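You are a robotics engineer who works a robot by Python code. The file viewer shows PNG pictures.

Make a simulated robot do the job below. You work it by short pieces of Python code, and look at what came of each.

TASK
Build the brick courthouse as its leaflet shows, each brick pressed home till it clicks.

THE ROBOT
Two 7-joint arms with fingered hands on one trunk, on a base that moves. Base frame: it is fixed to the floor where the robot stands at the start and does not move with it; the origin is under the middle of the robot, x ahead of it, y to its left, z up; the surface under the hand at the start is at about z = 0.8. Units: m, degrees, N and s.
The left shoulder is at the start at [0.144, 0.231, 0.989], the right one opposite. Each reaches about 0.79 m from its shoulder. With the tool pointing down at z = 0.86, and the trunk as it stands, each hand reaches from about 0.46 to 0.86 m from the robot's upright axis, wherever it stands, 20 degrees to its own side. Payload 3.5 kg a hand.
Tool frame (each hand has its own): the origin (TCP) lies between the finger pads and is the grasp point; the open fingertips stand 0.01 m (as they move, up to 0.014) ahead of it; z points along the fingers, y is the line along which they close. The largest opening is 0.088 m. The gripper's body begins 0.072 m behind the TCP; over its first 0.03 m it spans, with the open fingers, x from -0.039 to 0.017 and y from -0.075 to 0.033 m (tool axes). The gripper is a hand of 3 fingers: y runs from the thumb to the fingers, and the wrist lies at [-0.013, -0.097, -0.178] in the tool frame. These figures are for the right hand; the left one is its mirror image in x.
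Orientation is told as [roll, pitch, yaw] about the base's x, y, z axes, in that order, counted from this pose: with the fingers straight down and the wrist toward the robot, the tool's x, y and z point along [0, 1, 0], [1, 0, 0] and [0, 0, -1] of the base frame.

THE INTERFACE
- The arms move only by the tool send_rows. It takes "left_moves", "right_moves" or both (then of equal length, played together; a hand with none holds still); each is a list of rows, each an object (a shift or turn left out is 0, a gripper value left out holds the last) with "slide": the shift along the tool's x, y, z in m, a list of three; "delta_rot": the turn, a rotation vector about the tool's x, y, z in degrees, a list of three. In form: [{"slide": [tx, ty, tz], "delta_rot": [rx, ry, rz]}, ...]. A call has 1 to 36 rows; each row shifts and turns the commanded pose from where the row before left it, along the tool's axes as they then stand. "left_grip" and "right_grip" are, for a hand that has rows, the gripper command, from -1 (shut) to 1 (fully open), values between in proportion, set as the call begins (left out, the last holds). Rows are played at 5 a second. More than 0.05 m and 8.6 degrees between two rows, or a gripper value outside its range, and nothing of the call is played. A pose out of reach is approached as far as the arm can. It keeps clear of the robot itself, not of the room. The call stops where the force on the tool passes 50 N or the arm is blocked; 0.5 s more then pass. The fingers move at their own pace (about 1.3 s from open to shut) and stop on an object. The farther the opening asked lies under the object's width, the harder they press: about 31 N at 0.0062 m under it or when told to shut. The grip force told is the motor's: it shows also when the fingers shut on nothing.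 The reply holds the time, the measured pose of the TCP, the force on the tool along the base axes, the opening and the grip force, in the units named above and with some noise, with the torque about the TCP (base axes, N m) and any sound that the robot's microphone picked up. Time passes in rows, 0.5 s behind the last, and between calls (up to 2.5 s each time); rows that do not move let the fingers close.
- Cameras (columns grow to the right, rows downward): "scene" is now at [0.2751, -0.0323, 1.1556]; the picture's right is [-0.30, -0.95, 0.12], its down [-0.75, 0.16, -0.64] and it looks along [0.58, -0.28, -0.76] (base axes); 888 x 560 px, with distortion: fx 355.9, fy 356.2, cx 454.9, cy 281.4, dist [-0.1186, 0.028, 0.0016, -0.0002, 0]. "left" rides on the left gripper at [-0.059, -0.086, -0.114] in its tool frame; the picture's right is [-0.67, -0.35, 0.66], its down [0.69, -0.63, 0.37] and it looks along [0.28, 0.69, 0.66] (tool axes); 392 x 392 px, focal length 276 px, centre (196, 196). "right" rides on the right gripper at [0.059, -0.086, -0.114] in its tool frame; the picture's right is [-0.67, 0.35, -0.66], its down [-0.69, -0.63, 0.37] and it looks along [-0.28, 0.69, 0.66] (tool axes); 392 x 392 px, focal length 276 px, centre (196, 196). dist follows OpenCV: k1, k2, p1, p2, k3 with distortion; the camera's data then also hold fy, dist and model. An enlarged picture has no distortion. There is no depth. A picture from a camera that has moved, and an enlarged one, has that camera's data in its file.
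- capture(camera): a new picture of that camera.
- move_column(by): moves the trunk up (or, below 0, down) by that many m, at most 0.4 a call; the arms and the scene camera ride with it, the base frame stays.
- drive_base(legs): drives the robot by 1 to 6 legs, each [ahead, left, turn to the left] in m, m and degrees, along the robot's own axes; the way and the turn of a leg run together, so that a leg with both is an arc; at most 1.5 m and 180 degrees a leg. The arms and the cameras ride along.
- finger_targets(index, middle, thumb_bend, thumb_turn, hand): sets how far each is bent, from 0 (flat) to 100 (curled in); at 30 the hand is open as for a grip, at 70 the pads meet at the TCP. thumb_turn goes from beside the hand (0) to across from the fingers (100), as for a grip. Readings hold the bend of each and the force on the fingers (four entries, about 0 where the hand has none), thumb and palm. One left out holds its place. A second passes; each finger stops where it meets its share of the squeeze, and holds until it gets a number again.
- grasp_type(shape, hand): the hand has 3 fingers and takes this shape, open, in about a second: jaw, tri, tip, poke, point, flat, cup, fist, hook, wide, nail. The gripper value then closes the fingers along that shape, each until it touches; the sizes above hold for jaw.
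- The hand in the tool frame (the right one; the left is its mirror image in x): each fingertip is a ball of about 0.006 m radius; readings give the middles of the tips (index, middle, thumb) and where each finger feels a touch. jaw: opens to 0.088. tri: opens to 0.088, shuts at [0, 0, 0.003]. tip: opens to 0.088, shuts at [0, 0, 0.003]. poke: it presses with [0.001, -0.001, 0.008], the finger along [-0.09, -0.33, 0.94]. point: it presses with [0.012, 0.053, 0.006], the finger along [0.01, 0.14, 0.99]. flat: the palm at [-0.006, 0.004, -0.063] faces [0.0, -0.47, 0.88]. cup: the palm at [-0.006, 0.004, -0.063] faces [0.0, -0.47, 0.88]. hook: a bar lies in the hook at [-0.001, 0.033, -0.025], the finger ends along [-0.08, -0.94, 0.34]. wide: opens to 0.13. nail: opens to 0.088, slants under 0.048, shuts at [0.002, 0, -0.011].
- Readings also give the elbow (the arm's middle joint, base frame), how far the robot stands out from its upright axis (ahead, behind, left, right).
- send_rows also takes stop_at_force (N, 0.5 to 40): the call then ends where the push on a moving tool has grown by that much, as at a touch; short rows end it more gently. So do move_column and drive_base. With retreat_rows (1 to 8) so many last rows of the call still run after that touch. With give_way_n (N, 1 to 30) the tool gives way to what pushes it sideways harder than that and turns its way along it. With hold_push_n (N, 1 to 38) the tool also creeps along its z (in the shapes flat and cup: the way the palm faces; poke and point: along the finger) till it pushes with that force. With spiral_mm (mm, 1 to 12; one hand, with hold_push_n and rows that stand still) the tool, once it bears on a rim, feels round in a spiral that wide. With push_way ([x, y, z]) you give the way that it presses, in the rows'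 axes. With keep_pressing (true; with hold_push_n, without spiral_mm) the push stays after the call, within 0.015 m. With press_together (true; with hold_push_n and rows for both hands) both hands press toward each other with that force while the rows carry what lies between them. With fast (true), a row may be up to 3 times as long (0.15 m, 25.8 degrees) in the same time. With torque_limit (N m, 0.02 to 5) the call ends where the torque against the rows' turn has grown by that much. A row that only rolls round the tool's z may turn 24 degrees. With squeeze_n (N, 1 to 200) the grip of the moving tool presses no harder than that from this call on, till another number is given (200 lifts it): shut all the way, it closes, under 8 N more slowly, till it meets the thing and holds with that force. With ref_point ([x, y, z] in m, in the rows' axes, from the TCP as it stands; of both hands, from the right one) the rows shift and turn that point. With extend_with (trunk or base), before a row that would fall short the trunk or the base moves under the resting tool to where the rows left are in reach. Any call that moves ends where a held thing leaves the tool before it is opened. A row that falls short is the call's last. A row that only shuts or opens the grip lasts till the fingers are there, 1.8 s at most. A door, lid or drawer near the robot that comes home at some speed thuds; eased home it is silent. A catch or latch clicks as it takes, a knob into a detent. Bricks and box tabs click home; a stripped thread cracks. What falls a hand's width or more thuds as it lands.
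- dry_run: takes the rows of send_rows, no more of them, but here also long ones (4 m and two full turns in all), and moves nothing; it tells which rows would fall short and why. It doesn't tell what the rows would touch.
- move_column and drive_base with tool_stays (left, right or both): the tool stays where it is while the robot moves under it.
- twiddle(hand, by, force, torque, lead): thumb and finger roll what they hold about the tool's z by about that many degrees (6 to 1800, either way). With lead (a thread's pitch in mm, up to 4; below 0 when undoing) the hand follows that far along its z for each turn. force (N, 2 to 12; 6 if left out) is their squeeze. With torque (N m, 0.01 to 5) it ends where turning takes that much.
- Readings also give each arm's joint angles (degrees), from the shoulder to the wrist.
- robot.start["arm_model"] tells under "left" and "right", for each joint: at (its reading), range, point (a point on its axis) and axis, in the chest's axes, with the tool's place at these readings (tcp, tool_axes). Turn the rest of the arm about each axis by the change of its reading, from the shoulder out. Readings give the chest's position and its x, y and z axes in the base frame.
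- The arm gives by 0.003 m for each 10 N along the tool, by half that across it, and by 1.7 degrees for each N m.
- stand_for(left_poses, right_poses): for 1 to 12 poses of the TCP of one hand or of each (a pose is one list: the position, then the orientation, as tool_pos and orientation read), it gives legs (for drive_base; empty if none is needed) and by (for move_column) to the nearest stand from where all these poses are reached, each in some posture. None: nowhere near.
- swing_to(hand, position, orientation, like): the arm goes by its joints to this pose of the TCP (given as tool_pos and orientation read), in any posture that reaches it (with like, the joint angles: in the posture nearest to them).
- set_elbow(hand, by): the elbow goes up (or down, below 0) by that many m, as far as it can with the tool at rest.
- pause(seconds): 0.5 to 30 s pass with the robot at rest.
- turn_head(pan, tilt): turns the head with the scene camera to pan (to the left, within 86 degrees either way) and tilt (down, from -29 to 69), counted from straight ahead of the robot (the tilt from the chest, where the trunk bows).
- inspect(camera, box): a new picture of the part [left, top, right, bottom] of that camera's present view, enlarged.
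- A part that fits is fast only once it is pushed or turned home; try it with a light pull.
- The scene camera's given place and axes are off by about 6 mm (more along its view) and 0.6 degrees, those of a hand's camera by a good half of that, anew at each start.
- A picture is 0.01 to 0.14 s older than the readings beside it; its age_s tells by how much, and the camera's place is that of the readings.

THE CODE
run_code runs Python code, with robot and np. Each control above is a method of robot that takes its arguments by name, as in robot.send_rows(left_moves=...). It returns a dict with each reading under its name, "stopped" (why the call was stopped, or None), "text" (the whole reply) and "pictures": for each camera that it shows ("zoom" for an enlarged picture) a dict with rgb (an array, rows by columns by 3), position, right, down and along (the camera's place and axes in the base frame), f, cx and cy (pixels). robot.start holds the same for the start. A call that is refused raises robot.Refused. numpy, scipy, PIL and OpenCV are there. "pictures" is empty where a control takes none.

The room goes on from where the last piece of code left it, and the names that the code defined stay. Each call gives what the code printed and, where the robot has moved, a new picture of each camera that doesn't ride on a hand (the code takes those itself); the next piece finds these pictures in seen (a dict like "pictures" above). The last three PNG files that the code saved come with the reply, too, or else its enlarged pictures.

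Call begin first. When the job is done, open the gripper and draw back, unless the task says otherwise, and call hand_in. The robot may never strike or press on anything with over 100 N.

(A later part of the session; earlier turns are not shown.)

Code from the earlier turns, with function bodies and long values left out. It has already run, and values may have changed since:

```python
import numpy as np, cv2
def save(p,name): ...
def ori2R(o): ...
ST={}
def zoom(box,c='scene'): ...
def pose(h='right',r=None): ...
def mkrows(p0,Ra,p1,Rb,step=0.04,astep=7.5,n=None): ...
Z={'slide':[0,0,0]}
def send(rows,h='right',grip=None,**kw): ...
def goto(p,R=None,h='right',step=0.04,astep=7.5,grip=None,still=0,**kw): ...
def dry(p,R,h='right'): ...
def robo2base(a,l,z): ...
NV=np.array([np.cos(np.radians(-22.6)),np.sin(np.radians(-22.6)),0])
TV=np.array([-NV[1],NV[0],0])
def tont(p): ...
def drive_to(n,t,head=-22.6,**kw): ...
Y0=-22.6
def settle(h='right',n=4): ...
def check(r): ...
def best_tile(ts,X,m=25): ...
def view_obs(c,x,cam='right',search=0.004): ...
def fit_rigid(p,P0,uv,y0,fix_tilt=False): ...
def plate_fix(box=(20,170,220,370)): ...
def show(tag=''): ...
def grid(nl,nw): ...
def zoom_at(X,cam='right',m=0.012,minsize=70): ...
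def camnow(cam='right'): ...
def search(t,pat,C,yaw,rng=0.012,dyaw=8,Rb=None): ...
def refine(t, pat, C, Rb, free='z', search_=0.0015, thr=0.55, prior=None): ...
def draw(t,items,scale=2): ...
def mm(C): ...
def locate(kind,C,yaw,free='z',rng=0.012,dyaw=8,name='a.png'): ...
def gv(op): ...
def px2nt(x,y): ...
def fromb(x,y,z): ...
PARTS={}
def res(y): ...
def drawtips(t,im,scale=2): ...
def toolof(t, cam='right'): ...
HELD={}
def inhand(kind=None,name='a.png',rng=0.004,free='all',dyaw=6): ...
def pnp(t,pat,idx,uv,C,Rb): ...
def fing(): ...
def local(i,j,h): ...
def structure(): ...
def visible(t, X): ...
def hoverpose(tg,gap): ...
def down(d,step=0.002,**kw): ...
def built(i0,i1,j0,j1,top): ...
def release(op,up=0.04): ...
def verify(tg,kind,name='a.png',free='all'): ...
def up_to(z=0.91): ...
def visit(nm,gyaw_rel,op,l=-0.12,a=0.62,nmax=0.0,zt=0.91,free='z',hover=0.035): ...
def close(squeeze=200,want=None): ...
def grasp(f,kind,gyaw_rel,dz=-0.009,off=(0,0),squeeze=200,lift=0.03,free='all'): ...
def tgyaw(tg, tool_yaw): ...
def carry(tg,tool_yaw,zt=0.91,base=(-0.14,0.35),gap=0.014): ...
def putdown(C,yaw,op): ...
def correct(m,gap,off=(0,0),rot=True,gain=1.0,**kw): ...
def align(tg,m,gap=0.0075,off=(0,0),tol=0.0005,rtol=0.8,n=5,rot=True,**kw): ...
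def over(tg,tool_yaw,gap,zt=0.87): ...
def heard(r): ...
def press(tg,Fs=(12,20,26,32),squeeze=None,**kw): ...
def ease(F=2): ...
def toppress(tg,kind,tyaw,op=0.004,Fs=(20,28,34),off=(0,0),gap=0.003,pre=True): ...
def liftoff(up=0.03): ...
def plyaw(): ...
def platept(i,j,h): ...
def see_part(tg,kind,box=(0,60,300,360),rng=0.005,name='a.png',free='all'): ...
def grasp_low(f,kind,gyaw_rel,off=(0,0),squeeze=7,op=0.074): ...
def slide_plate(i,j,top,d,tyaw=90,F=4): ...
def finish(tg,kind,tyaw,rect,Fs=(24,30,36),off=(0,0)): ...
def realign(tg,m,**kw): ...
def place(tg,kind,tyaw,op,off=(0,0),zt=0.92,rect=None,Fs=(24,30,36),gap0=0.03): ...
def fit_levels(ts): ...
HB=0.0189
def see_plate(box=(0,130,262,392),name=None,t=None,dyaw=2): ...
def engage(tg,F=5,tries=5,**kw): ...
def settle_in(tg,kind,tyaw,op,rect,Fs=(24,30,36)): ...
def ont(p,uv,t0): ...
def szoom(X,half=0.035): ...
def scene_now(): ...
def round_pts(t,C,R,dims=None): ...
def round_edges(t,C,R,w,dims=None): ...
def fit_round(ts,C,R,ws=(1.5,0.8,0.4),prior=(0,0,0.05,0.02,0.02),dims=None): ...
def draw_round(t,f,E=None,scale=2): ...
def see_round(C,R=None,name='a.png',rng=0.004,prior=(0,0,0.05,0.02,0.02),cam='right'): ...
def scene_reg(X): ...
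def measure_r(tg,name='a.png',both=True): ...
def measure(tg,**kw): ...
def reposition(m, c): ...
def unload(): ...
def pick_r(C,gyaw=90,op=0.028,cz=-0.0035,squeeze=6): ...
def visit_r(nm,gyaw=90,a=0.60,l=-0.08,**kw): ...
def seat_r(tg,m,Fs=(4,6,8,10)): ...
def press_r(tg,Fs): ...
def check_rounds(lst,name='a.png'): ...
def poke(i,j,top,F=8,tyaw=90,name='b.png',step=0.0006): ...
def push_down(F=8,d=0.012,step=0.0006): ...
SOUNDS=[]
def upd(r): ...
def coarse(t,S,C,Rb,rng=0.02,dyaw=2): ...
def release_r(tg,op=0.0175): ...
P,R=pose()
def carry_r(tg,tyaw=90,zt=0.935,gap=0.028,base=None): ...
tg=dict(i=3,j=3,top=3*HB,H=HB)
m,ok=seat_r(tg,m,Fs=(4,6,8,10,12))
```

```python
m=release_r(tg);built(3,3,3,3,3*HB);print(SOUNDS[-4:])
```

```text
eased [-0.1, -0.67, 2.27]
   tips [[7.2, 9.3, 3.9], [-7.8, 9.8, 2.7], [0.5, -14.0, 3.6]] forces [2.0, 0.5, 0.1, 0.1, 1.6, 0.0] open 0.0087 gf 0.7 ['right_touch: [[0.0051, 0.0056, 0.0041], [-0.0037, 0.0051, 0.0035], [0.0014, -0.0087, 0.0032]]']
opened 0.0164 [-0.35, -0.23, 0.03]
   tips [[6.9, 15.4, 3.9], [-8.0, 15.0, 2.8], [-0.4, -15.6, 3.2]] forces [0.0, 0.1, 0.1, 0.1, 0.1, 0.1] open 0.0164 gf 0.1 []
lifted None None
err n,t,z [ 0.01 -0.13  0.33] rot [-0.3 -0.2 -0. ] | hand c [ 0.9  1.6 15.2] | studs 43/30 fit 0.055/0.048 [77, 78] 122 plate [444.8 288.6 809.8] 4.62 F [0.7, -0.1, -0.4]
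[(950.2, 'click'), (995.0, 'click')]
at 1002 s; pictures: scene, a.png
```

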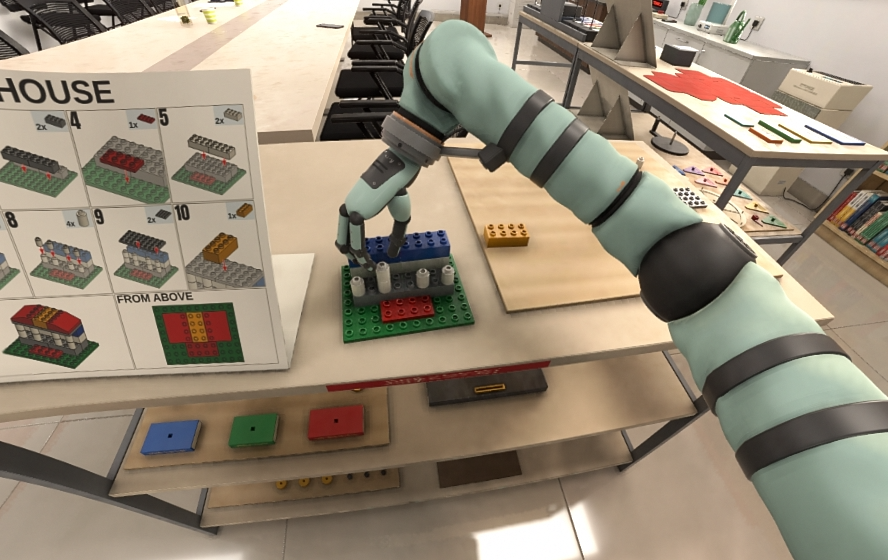

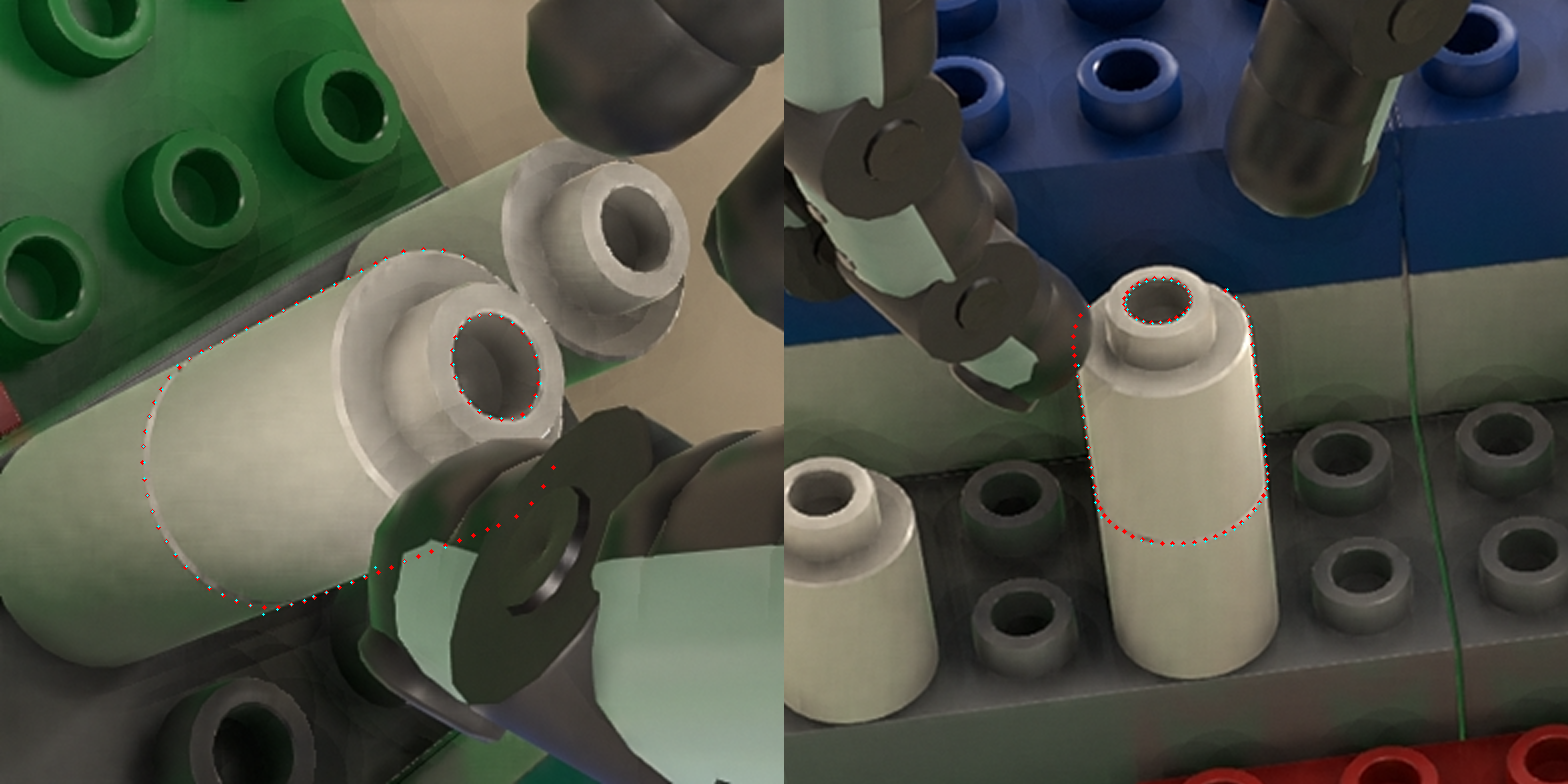

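```python
up_to(0.935)
check(goto(robo2base(0.60,-0.12,0.935),ori2R([0,0,Y0+30])))
C=PARTS['R4']['C']+[0,0,0.003]+0.003*NV-0.003*TV;n_,t_=tont(C);print(n_,t_,C)
drive_to(0.012,t_+0.2)
for z in (0.935,0.9,0.86,0.825):
    print(z,dry([C[0],C[1],z],ori2R([0,0,Y0+30]),'right'))
```

```text
0.7679999999999999 -0.24879999999999997 [ 0.6134 -0.5248  0.829 ]
base n,t [ 0.0136 -0.0464] -22.5 None
0.935 {'stopped': None, 'text': 'every row is in reach\nright fingertips at the last pose, as now bent (base frame): [[0.626, -0.516, 0.932], [0.628, -0.53, 0.934], [0.597, -0.526, 0.933]]', 'every row is in reach': '', 'right fingertips at the last pose, as now bent (base frame)': [[0.626, -0.516, 0.932], [0.628, -0.53, 0.934], [0.597, -0.526, 0.933]], 'pictures': {}}
0.9 {'stopped': None, 'text': 'every row is in reach\nright fingertips at the last pose, as now bent (base frame): [[0.627, -0.516, 0.897], [0.628, -0.53, 0.898], [0.597, -0.526, 0.898]]', 'every row is in reach': '', 'right fingertips at the last pose, as now bent (base frame)': [[0.627, -0.516, 0.897], [0.628, -0.53, 0.898], [0.597, -0.526, 0.898]], 'pictures': {}}
0.86 {'stopped': None, 'text': 'every row is in reach\nright fingertips at the last pose, as now bent (base frame): [[0.626, -0.516, 0.857], [0.628, -0.53, 0.859], [0.597, -0.526, 0.858]]', 'every row is in reach': '', 'right fingertips at the last pose, as now bent (base frame)': [[0.626, -0.516, 0.857], [0.628, -0.53, 0.859], [0.597, -0.526, 0.858]], 'pictures': {}}
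0.825 {'stopped': None, 'text': 'every row is in reach\nright fingertips at the last pose, as now bent (base frame): [[0.627, -0.516, 0.822], [0.628, -0.53, 0.823], [0.597, -0.526, 0.823]]', 'every row is in reach': '', 'right fingertips at the last pose, as now bent (base frame)': [[0.627, -0.516, 0.822], [0.628, -0.53, 0.823], [0.597, -0.526, 0.823]], 'pictures': {}}
at 1008 s; pictures: scene
```

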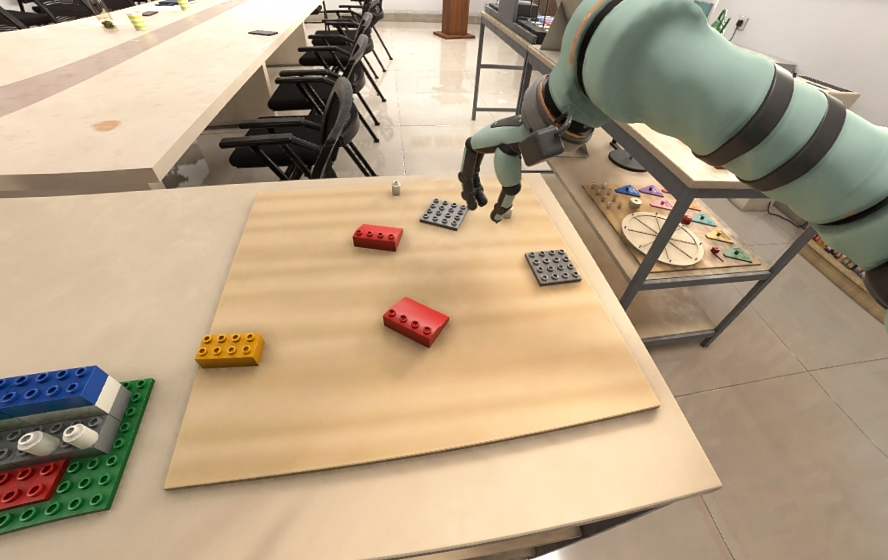

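```python
fr=pick_r(C,30,cz=-0.002);print(HELD['c']*1000)
```

```text
[96.6, 54.3, -50.7, 63.7, 103.0, -78.9, 21.2]
part [ 767.  -252.6  829. ] yaw 22.6 n 1 err 0.0 0.0 score 0.83
round [ 767.1 -252.6  828.9] tilt [-0.  -0.1] err 0.001 [82] 81 in tool [-1.  -0.7 27.8]
round [ 768.3 -252.3  827.5] tilt [ 0.3 -0.2] err 0.005 [76] 68 in tool [-1.3  2.4 13.1]
round [ 768.7 -250.7  829.2] tilt [ 0.3 -0.1] err 0.004 [88] 87 in tool [ 1.9  3.9 -2.8]
round [ 769.7 -250.8  828.1] tilt [ 0.2 -0.2] err 0.011 [88] 81 in tool [-0.1  3.  -2.3]
   tips [[6.9, 10.5, 2.6], [-7.6, 8.6, 2.5], [-0.4, -11.7, 2.2]] forces [3.7, 2.0, 0.0, 0.0, 5.0, 0.0] open 0.0106 gf 5.8 ['right_touch: [[0.0068, 0.0064, 0.0028], [-0.0035, 0.0057, 0.0029], [0.0002, -0.0066, 0.0023]]']
round [ 770.8 -250.1  828.2] tilt [2.4 2.4] err 0.02 [80] 66 in tool [-0.   4.2 -2.4]
   tips [[6.9, 10.5, 2.6], [-7.6, 8.6, 2.5], [-0.4, -11.7, 2.2]] forces [3.6, 2.0, 0.1, 0.0, 5.1, 0.1] open 0.0107 gf 5.9 ['right_touch: [[0.0064, 0.0069, 0.0025], [-0.0043, 0.0057, 0.0029], [0.0001, -0.0068, 0.0015]]']
round [ 769.2 -251.6  852.9] tilt [2.8 1.9] err 0.005 [77] 65 in tool [-0.1  4.2 -2.5]
[-0.0813  4.2285 -2.4806]
at 1022 s; pictures: scene, a.png
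```

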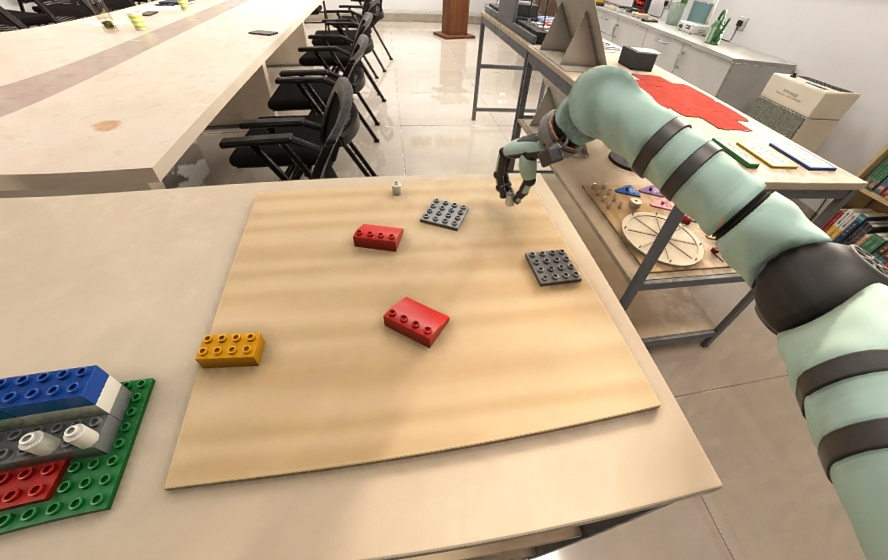

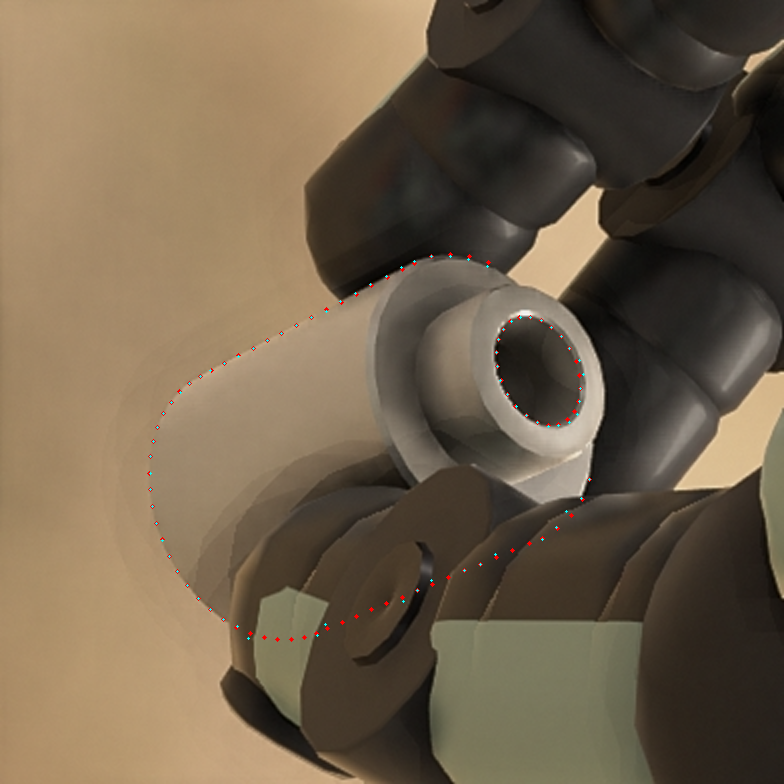

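```python
tg=dict(i=1,j=3,top=3*HB,H=HB)
P,R=pose();check(goto(P+[0,0,0.04]))
m=carry_r(tg,tyaw=114,zt=0.935,gap=0.026)
```

```text
base n,t [-0.1456  0.3557] -22.6 None
[102.5, 35.6, -45.9, 68.2, 149.2, -117.2, -20.7]
err n,t,z [ 2.09 -0.74 27.06] rot [-2.  -3.6  0. ] | hand c [ 0.7  3.1 -3.1] | studs 36/18 fit 0.057/0.076 [74, 73] 95 plate [445.3 287.8 810.2] 4.53 F [0.1, -0.3, 0.0]
at 1033 s; pictures: scene, a.png
```

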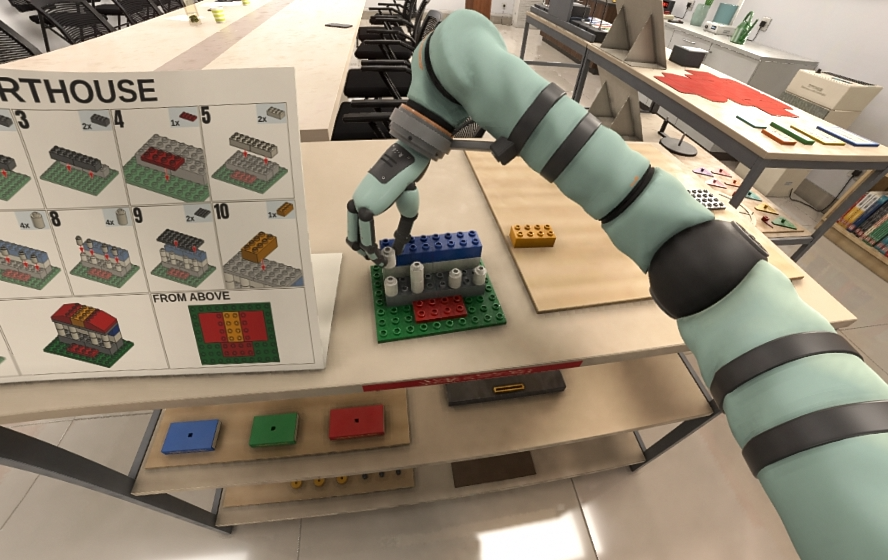

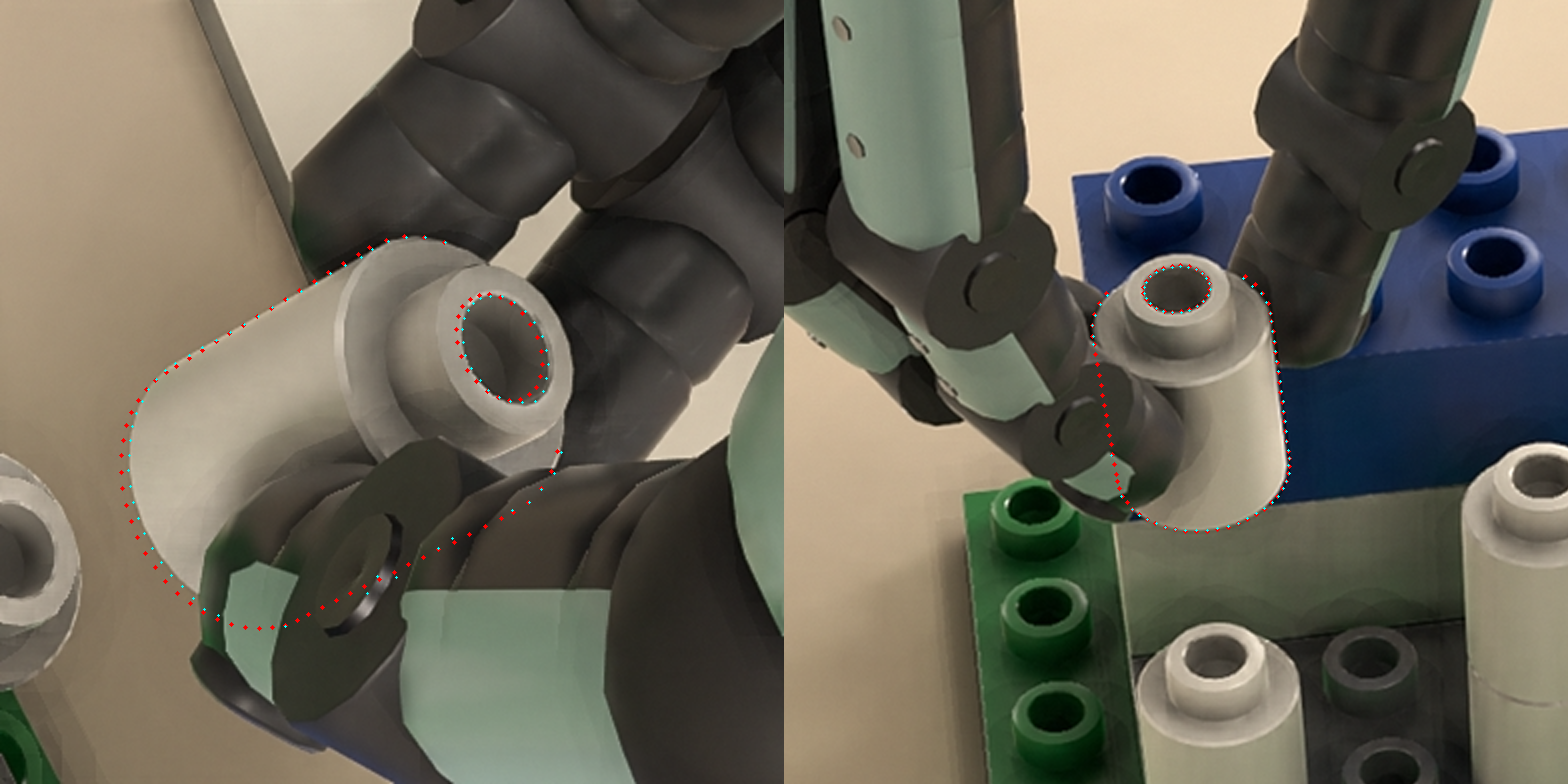

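```python
m=measure(tg)
m,ok=seat_r(tg,m,Fs=(4,6,8,10,12));print(ok)
```

```text
err n,t,z [ 1.93 -0.85 27.19] rot [-2.5 -2.7  0. ] | hand c [ 0.4  3.1 -3.3] | studs 36/19 fit 0.054/0.066 [73, 74] 91 plate [445.3 287.8 810.2] 4.54 F [0.1, -0.3, 0.0]
err n,t,z [0.3  0.17 9.38] rot [ 0.5 -0.2  0. ] | hand c [ 0.5  2.9 -3.5] | studs 35/22 fit 0.046/0.056 [71, 73] 100 plate [444.4 287.9 809.3] 4.57 F [0.1, 0.6, -0.1]
err n,t,z [-0.99 -0.14  6.06] rot [ 2.2  1.7 -0. ] | hand c [ 0.3  2.2 -3.4] | studs 35/22 fit 0.054/0.067 [70, 74] 94 plate [445.6 287.4 809.7] 4.70 F [1.1, 1.0, 0.3]
err n,t,z [-0.11 -0.09  6.54] rot [1.9 1.9 0. ] | hand c [ 0.3  2.4 -3.4] | studs 35/20 fit 0.052/0.057 [69, 73] 92 plate [446.2 288.6 810.6] 4.64 F [-0.9, 0.2, 0.1]
touch True [0.0, -1.1, 0.8] None
err n,t,z [ 0.19 -0.16  3.59] rot [1.1 1.7 0. ] | hand c [ 0.4  2.5 -3.5] | studs 34/22 fit 0.045/0.059 [73, 75] 94 plate [445.9 286.8 809.6] 4.53 F [0.0, -1.1, 0.8]
press 4 [0.34, -0.74, 3.18] [4.5, 1.3, 0.0, 0.0, 5.7, 0.0] HEARD None
err n,t,z [ 0.23 -0.16  3.06] rot [1.3 0.3 0. ] | hand c [ 0.9  2.6 -4.1] | studs 34/21 fit 0.061/0.056 [68, 71] 95 plate [445.6 288.7 809.1] 4.67 F [0.1, -0.4, 3.6]
   *** SOUND 1042.2 click
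press 6 [0.31, -0.88, 3.76] [4.6, 1.5, 0.0, 0.0, 6.2, 0.0] HEARD click
err n,t,z [ 0.19 -0.28  0.64] rot [ 1.3 -0.2  0. ] | hand c [ 1.   2.6 -4.3] | studs 34/23 fit 0.053/0.058 [68, 74] 102 plate [444.6 287.7 808.7] 4.65 F [1.7, -0.4, 5.3]
True
at 1042 s; pictures: scene, a.png
```

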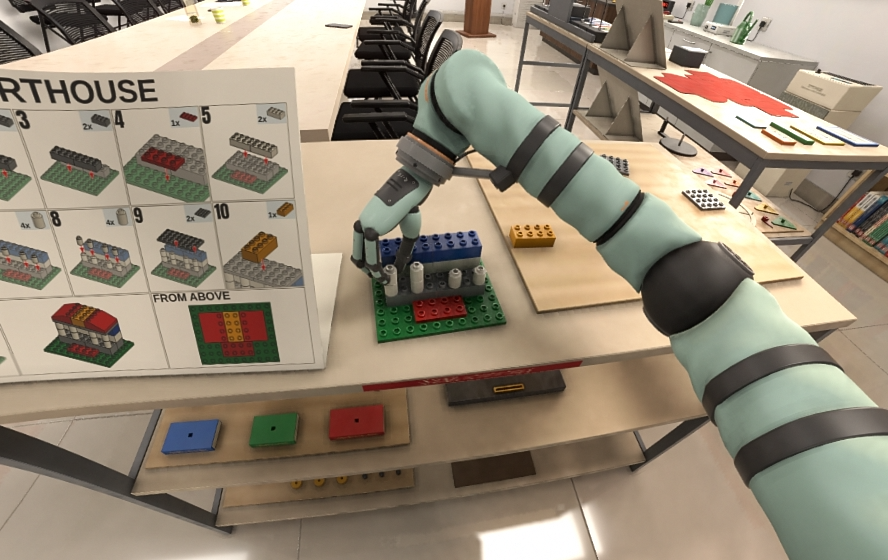

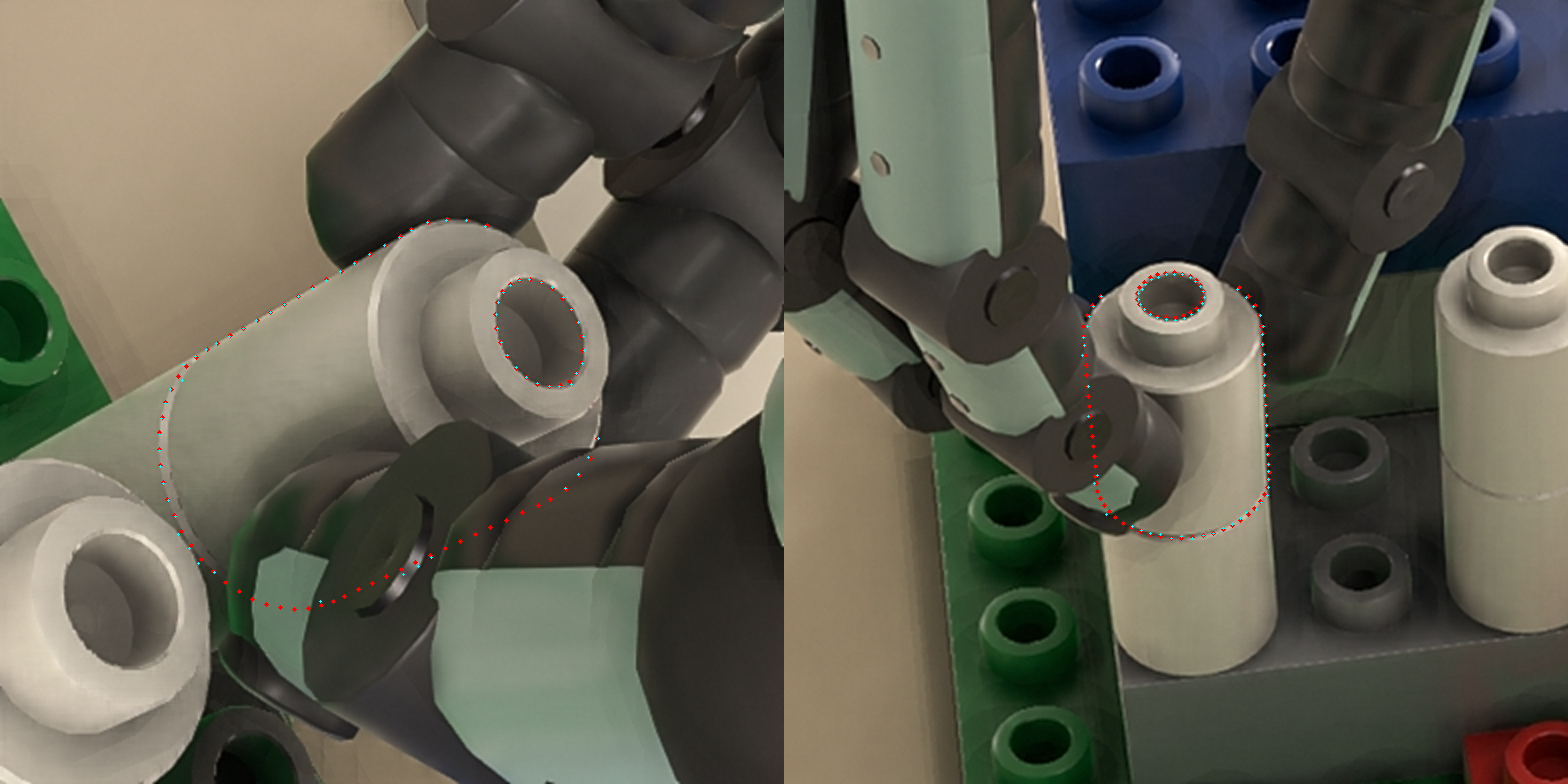

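```python
m=release_r(tg);built(1,1,3,3,3*HB);print(SOUNDS[-4:])
```

```text
eased [0.26, -0.26, 1.91]
   tips [[7.8, 10.9, 3.3], [-7.4, 9.8, 3.0], [-0.6, -12.8, 3.2]] forces [1.5, 0.4, 0.0, 0.0, 1.7, 0.0] open 0.0101 gf 1.4 ['right_touch: [[0.0051, 0.0068, 0.003], [-0.0043, 0.0053, 0.003], [0.0012, -0.0063, 0.0023]]']
opened 0.0163 [0.29, 0.08, 0.19]
   tips [[7.7, 14.7, 3.5], [-7.0, 15.0, 2.5], [-1.6, -16.5, 3.4]] forces [0.1, 0.0, 0.1, 0.2, 0.1, 0.0] open 0.0163 gf 0.0 []
lifted None None
err n,t,z [ 0.12 -0.09  0.44] rot [ 0.8  0.1 -0. ] | hand c [ 1.1  1.4 16.2] | studs 34/23 fit 0.054/0.079 [82, 80] 104 plate [445.9 287.6 809.3] 4.70 F [-0.1, -0.9, 0.9]
[(950.2, 'click'), (995.0, 'click'), (1042.2, 'click')]
at 1049 s; pictures: scene, a.png
```

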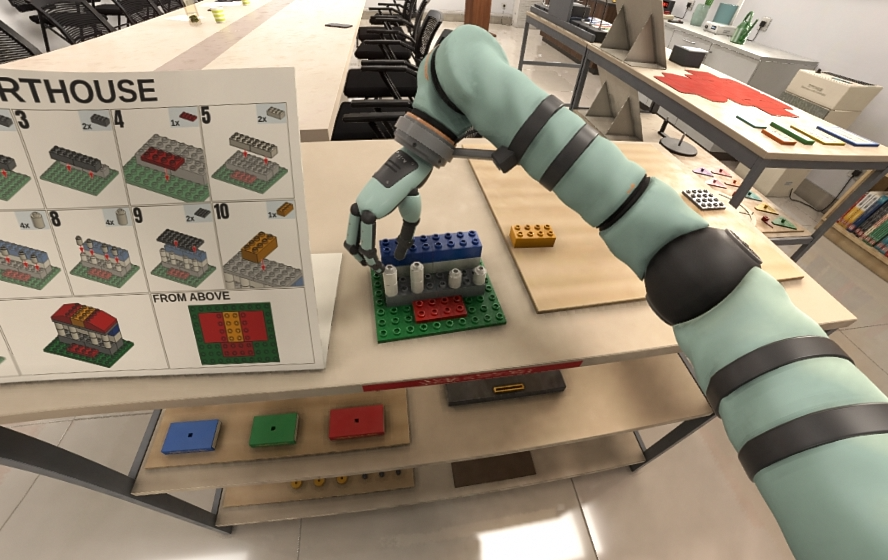

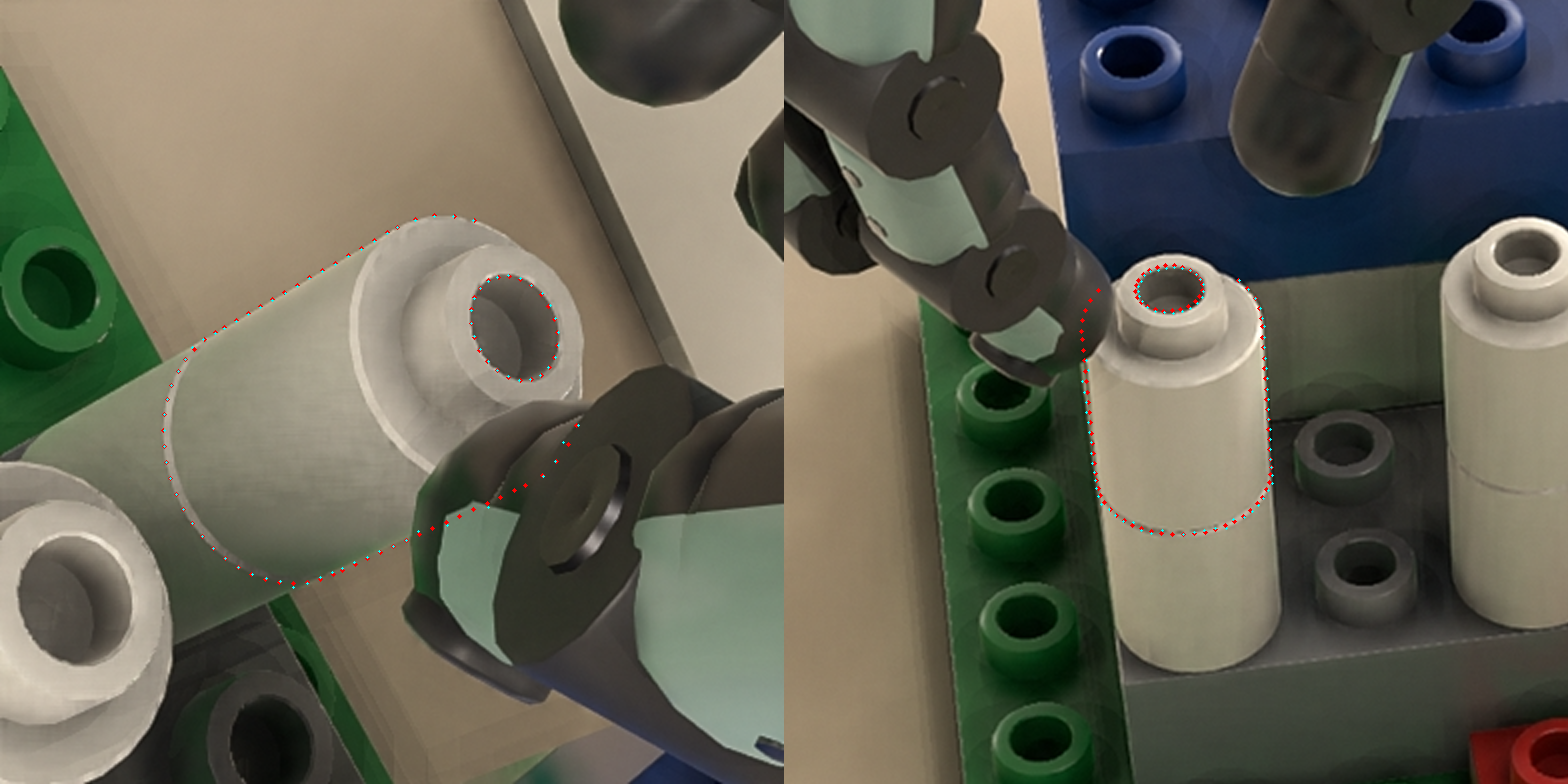

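```python
up_to(0.935)
check(goto(robo2base(0.60,-0.14,0.935),ori2R([0,0,Y0+30])))
C=PARTS['R3']['C']+[0,0,0.003]+0.003*NV-0.003*TV;n_,t_=tont(C);print(n_,t_,C)
drive_to(0.016,t_+0.2)
check(goto(robo2base(0.66,-0.2,0.90),ori2R([0,0,Y0+5])))
for gy in (0,15):
  for z in (0.9,0.88,0.86,0.825):
    print(gy,z,dry([C[0],C[1],z],ori2R([0,0,Y0+gy]),'right')['text'][:150])
```

```text
0.8490000000000002 -0.06819999999999993 [ 0.7576 -0.3892  0.829 ]
base n,t [0.0136 0.1347] -22.2 None
0 0.9 right hand would fall short: row 3 (row 3: the arm is stretched; short by 0.006 m and 0.0 degrees; the last pose is in reach with the trunk moved by -
0 0.88 right hand would fall short: row 3 (row 3: the arm is stretched; short by 0.003 m and 0.0 degrees; the last pose is in reach with the trunk moved by -
0 0.86 every row is in reach
right fingertips at the last pose, as now bent (base frame): [[0.774, -0.388, 0.855], [0.768, -0.402, 0.856], [0.742, -0.385, 0.
0 0.825 every row is in reach
right fingertips at the last pose, as now bent (base frame): [[0.774, -0.388, 0.82], [0.768, -0.402, 0.821], [0.742, -0.385, 0.8
15 0.9 right hand would fall short: row 3 (row 3: the arm is stretched; short by 0.012 m and 1.0 degrees; the last pose is in reach with the trunk moved by -
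15 0.88 right hand would fall short: row 3 (row 3: the arm is stretched; short by 0.009 m and 0.0 degrees; the last pose is in reach with the trunk moved by -
15 0.86 right hand would fall short: row 3 (row 3: the arm is stretched; short by 0.008 m and 0.0 degrees; the last pose is in reach with the trunk moved by -
15 0.825 right hand would fall short: row 3 (row 3: the arm is stretched; short by 0.005 m and 0.0 degrees; the last pose is in reach with the trunk moved by -
at 1056 s; pictures: scene
```

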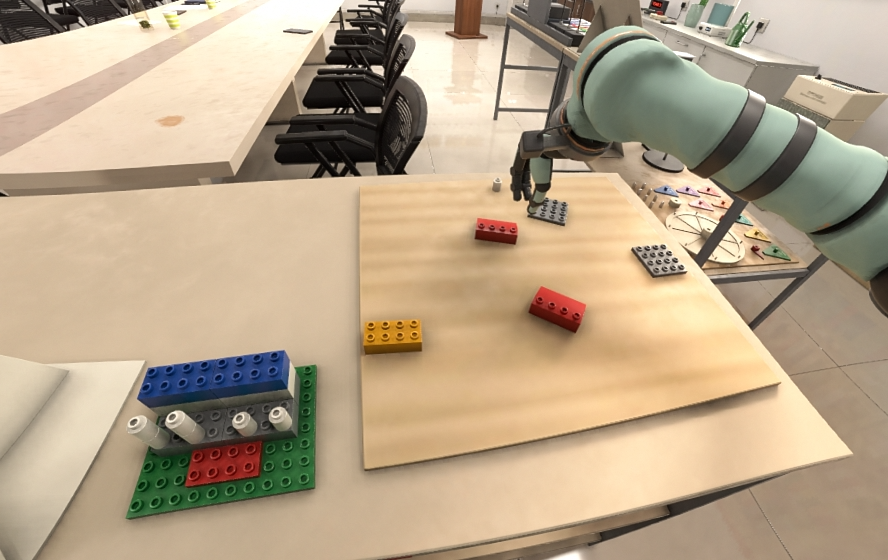

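```python
for gy in (-8,-15):
  for z in (0.88,0.86):
    print(gy,z,dry([C[0],C[1],z],ori2R([0,0,Y0+gy]),'right')['text'][:100].split('\n')[0])
check(goto(C-0.04*NV+[0,0,0.04],ori2R([0,0,Y0-8]),grip=gv(0.028),squeeze_n=200))
fr=pick_r(C,-8,cz=-0.0025);print(HELD['c']*1000)
```

```text
-8 0.88 right hand would fall short: row 3 (row 3: the arm is stretched; short by 0.004 m and 0.0 degrees; t
-8 0.86 every row is in reach
-15 0.88 right hand would fall short: row 3 (row 3: the arm is stretched; short by 0.004 m and 0.0 degrees; t
-15 0.86 every row is in reach
[112.9, 30.8, -63.1, 19.0, 86.8, -73.7, 44.2]
Traceback (most recent call last):
  File "code135", line 5, in <module>
    fr=pick_r(C,-8,cz=-0.0025);print(HELD['c']*1000)
  File "code111", line 6, in pick_r
    f=locate('r',C,0,'xy',rng=0.010);fr=see_round(f['C']);c=np.array([0.0005,0.0035,0])
RuntimeError: not found
at 1059 s; pictures: scene, a.png
```

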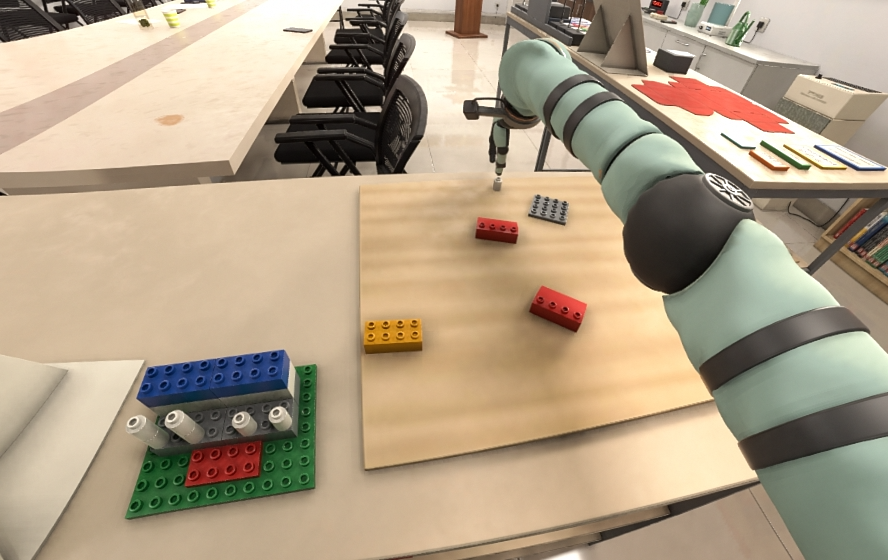

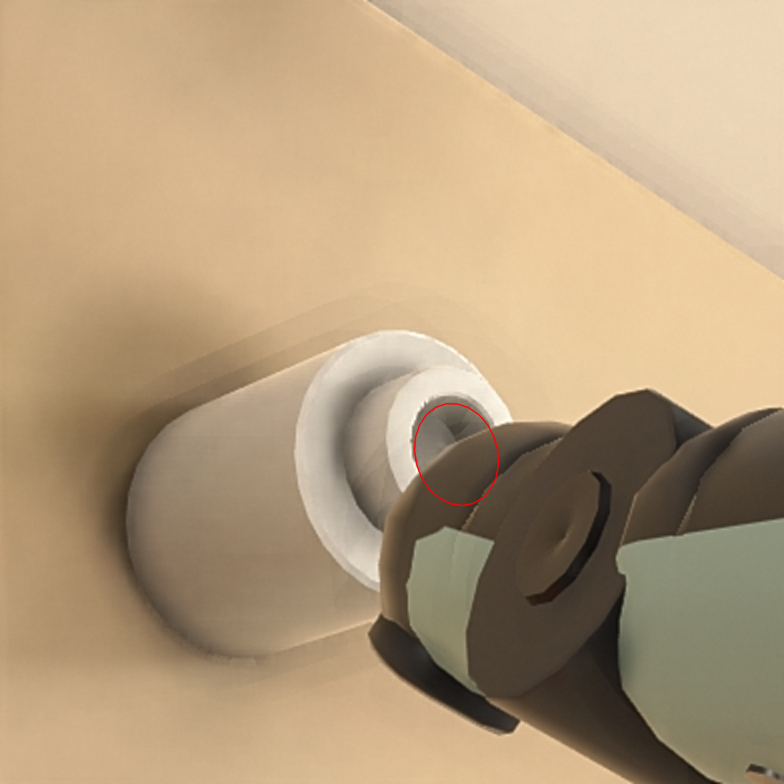

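```python
P,R=pose();check(goto(P-0.007*NV));settle()
f=locate('r',C,0,'xy',rng=0.012);fr=see_round(f['C'])
```

```text
part [848.5 -72.8 829. ] yaw 22.6 n 1 err 0.0 0.0 score 0.8
round [849.1 -73.2 828. ] tilt [ 0.1 -0.1] err 0.004 [86] 81 in tool [-3.6  8.8 30.6]
at 1061 s; pictures: scene, a.png
```

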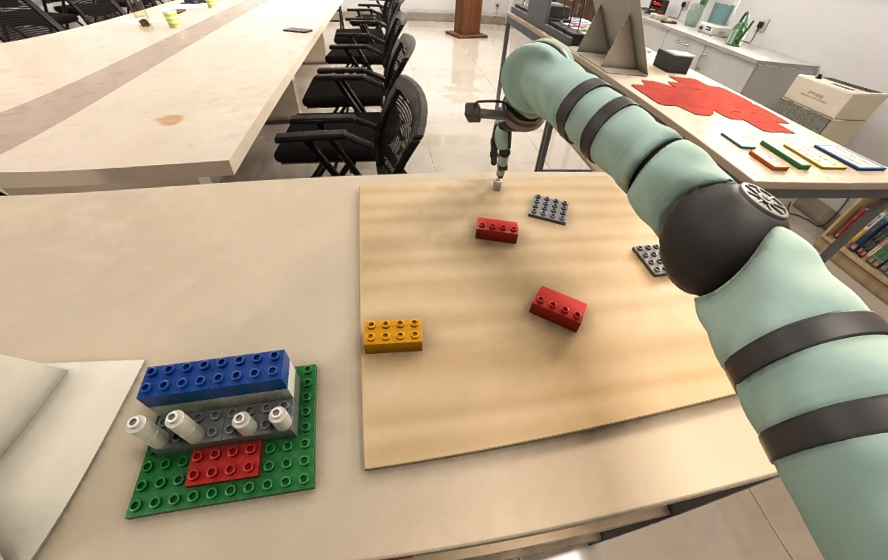

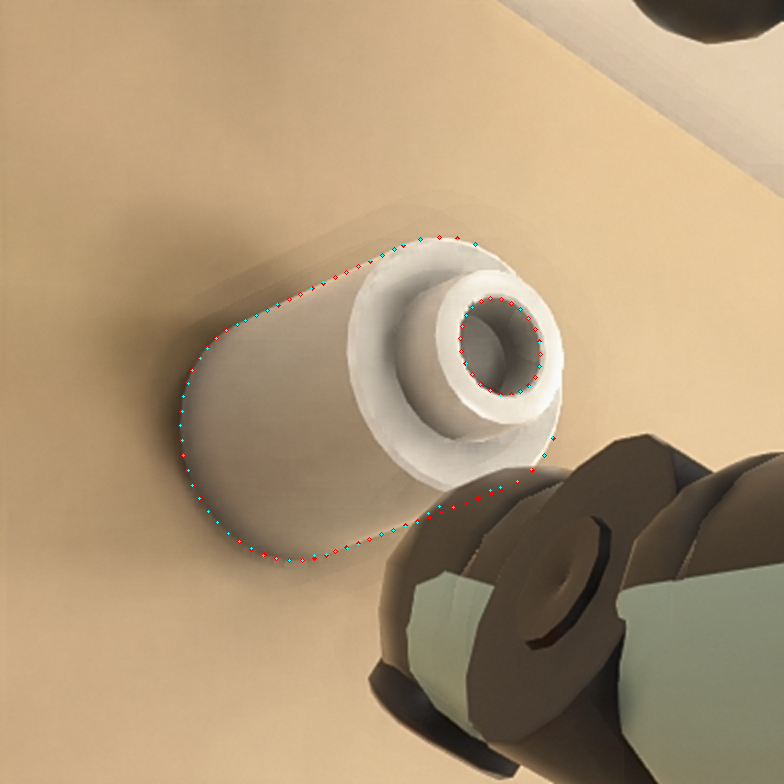

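```python
def pick_r2(fr,Rt,cz=-0.0025,squeeze=6,lift=0.025):
    c=np.array([0.0005,0.0035,0])
    check(send(mkrows(fr['P'],fr['Rt'],fr['C']-Rt@c+[0,0,0.012],Rt,0.006)));settle();fr=see_round(fr['C'])
    c[2]=cz
    for k in range(3):
        check(send(mkrows(fr['P'],fr['Rt'],fr['C']-Rt@c,Rt if k==0 else fr['Rt'],0.006)));settle();fr=see_round(fr['C'])
        if np.abs(fr['Rt'].T@(fr['C']-fr['P'])-c).max()<0.0013: break
    r=send([Z]*3,grip=gv(0.019),squeeze_n=squeeze);r=send([Z]*5,grip=-1,squeeze_n=squeeze);upd(robot.pause(seconds=1));fing();fr=see_round(fr['C'])
    P,R=pose();r=check(goto(P+[0,0,lift],step=0.005));settle();fing();fr=see_round(fr['C']+pose()[0]-P,fr['R'])
    HELD.update(kind='r',c=fr['Rt'].T@(fr['C']-fr['P']),R=fr['Rt'].T@fr['R']);return fr
fr=pick_r2(fr,ori2R([0,0,Y0-8]))
```

```text
round [849.2 -73.3 828.2] tilt [ 0.2 -0.2] err 0.04 [88] 80 in tool [ 0.5  2.7 11.8]
round [848.  -73.8 828.1] tilt [ 0.1 -0.1] err 0.003 [88] 88 in tool [ 1.7  4.1 -2.3]
   tips [[6.3, 14.0, 4.0], [-7.5, 4.9, 3.7], [-0.1, -9.6, 2.6]] forces [4.3, 1.2, 0.0, 0.0, 4.7, 0.0] open 0.0059 gf 5.1 ['right_touch: [[0.0063, 0.0088, 0.0035], [-0.0027, 0.0035, 0.0028], [0.0018, -0.0063, 0.0034]]']
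round [848.7 -72.  828.5] tilt [2.2 0.4] err 0.006 [79] 68 in tool [ 3.6  4.5 -2.4]
   tips [[6.3, 14.0, 4.0], [-6.7, 5.2, 2.2], [-0.7, -10.1, 3.4]] forces [4.2, 1.6, 0.0, 0.0, 4.6, 0.0] open 0.0066 gf 4.5 ['right_touch: [[0.0062, 0.0094, 0.0027], [-0.0031, 0.004, 0.0025], [0.001, -0.0061, 0.003]]']
round [850.8 -70.5 853.6] tilt [1.4 1.7] err 0.004 [76] 73 in tool [ 3.5  4.2 -2.5]
at 1071 s; pictures: scene, a.png
```

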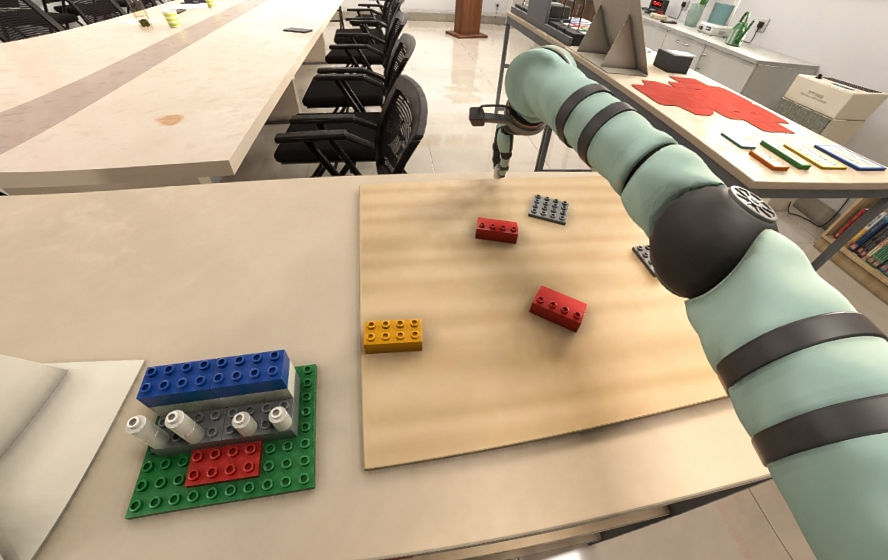

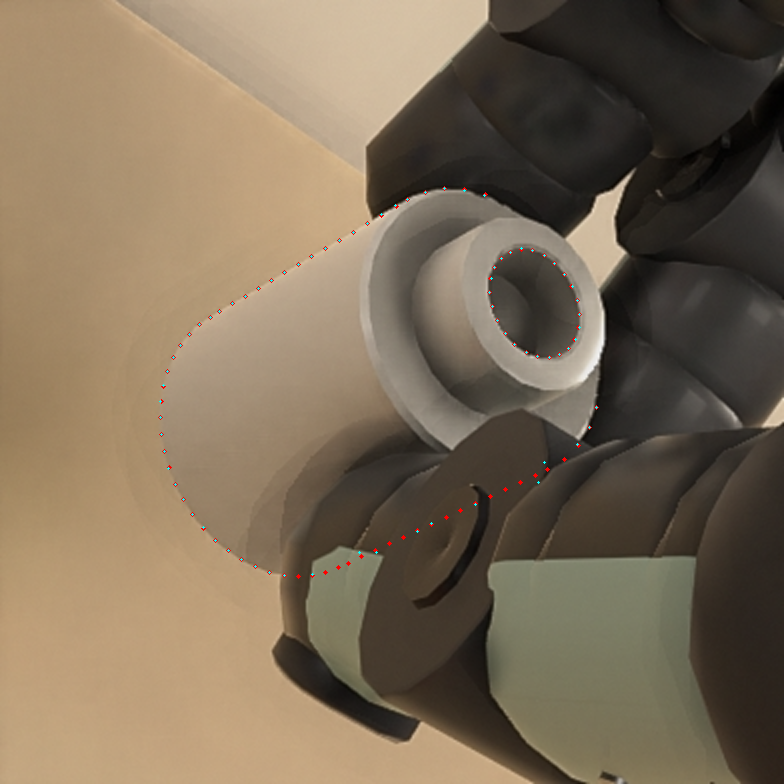

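```python
P,R=pose();check(goto(P-0.025*NV+[0,0,-0.018],step=0.005));settle()
fr=see_round(pose()[0]+pose()[1]@HELD['c'],pose()[1]@HELD['R'])
r=down(0.012,0.001,stop_at_force=1.2);print(r['stopped'],r['right_ft_force'],mm(pose()[0]))
fr=see_round(pose()[0]+pose()[1]@HELD['c'],pose()[1]@HELD['R'])
```

```text
round [825.7 -68.7 834.8] tilt [1.5 2.2] err 0.005 [74] 70 in tool [ 4.4  4.3 -2. ]
stopped in row 9 (right hand): the force on the tool changed by as much as was asked; the commanded pose now lies on the row's line, as far along as the tool got [0.0, -0.2, 0.9] [823.  -74.3 826. ]
round [826.5 -71.  829.4] tilt [1.2 0.1] err 0.003 [81] 70 in tool [ 4.2  4.2 -2.2]
at 1077 s; pictures: scene, a.png
```

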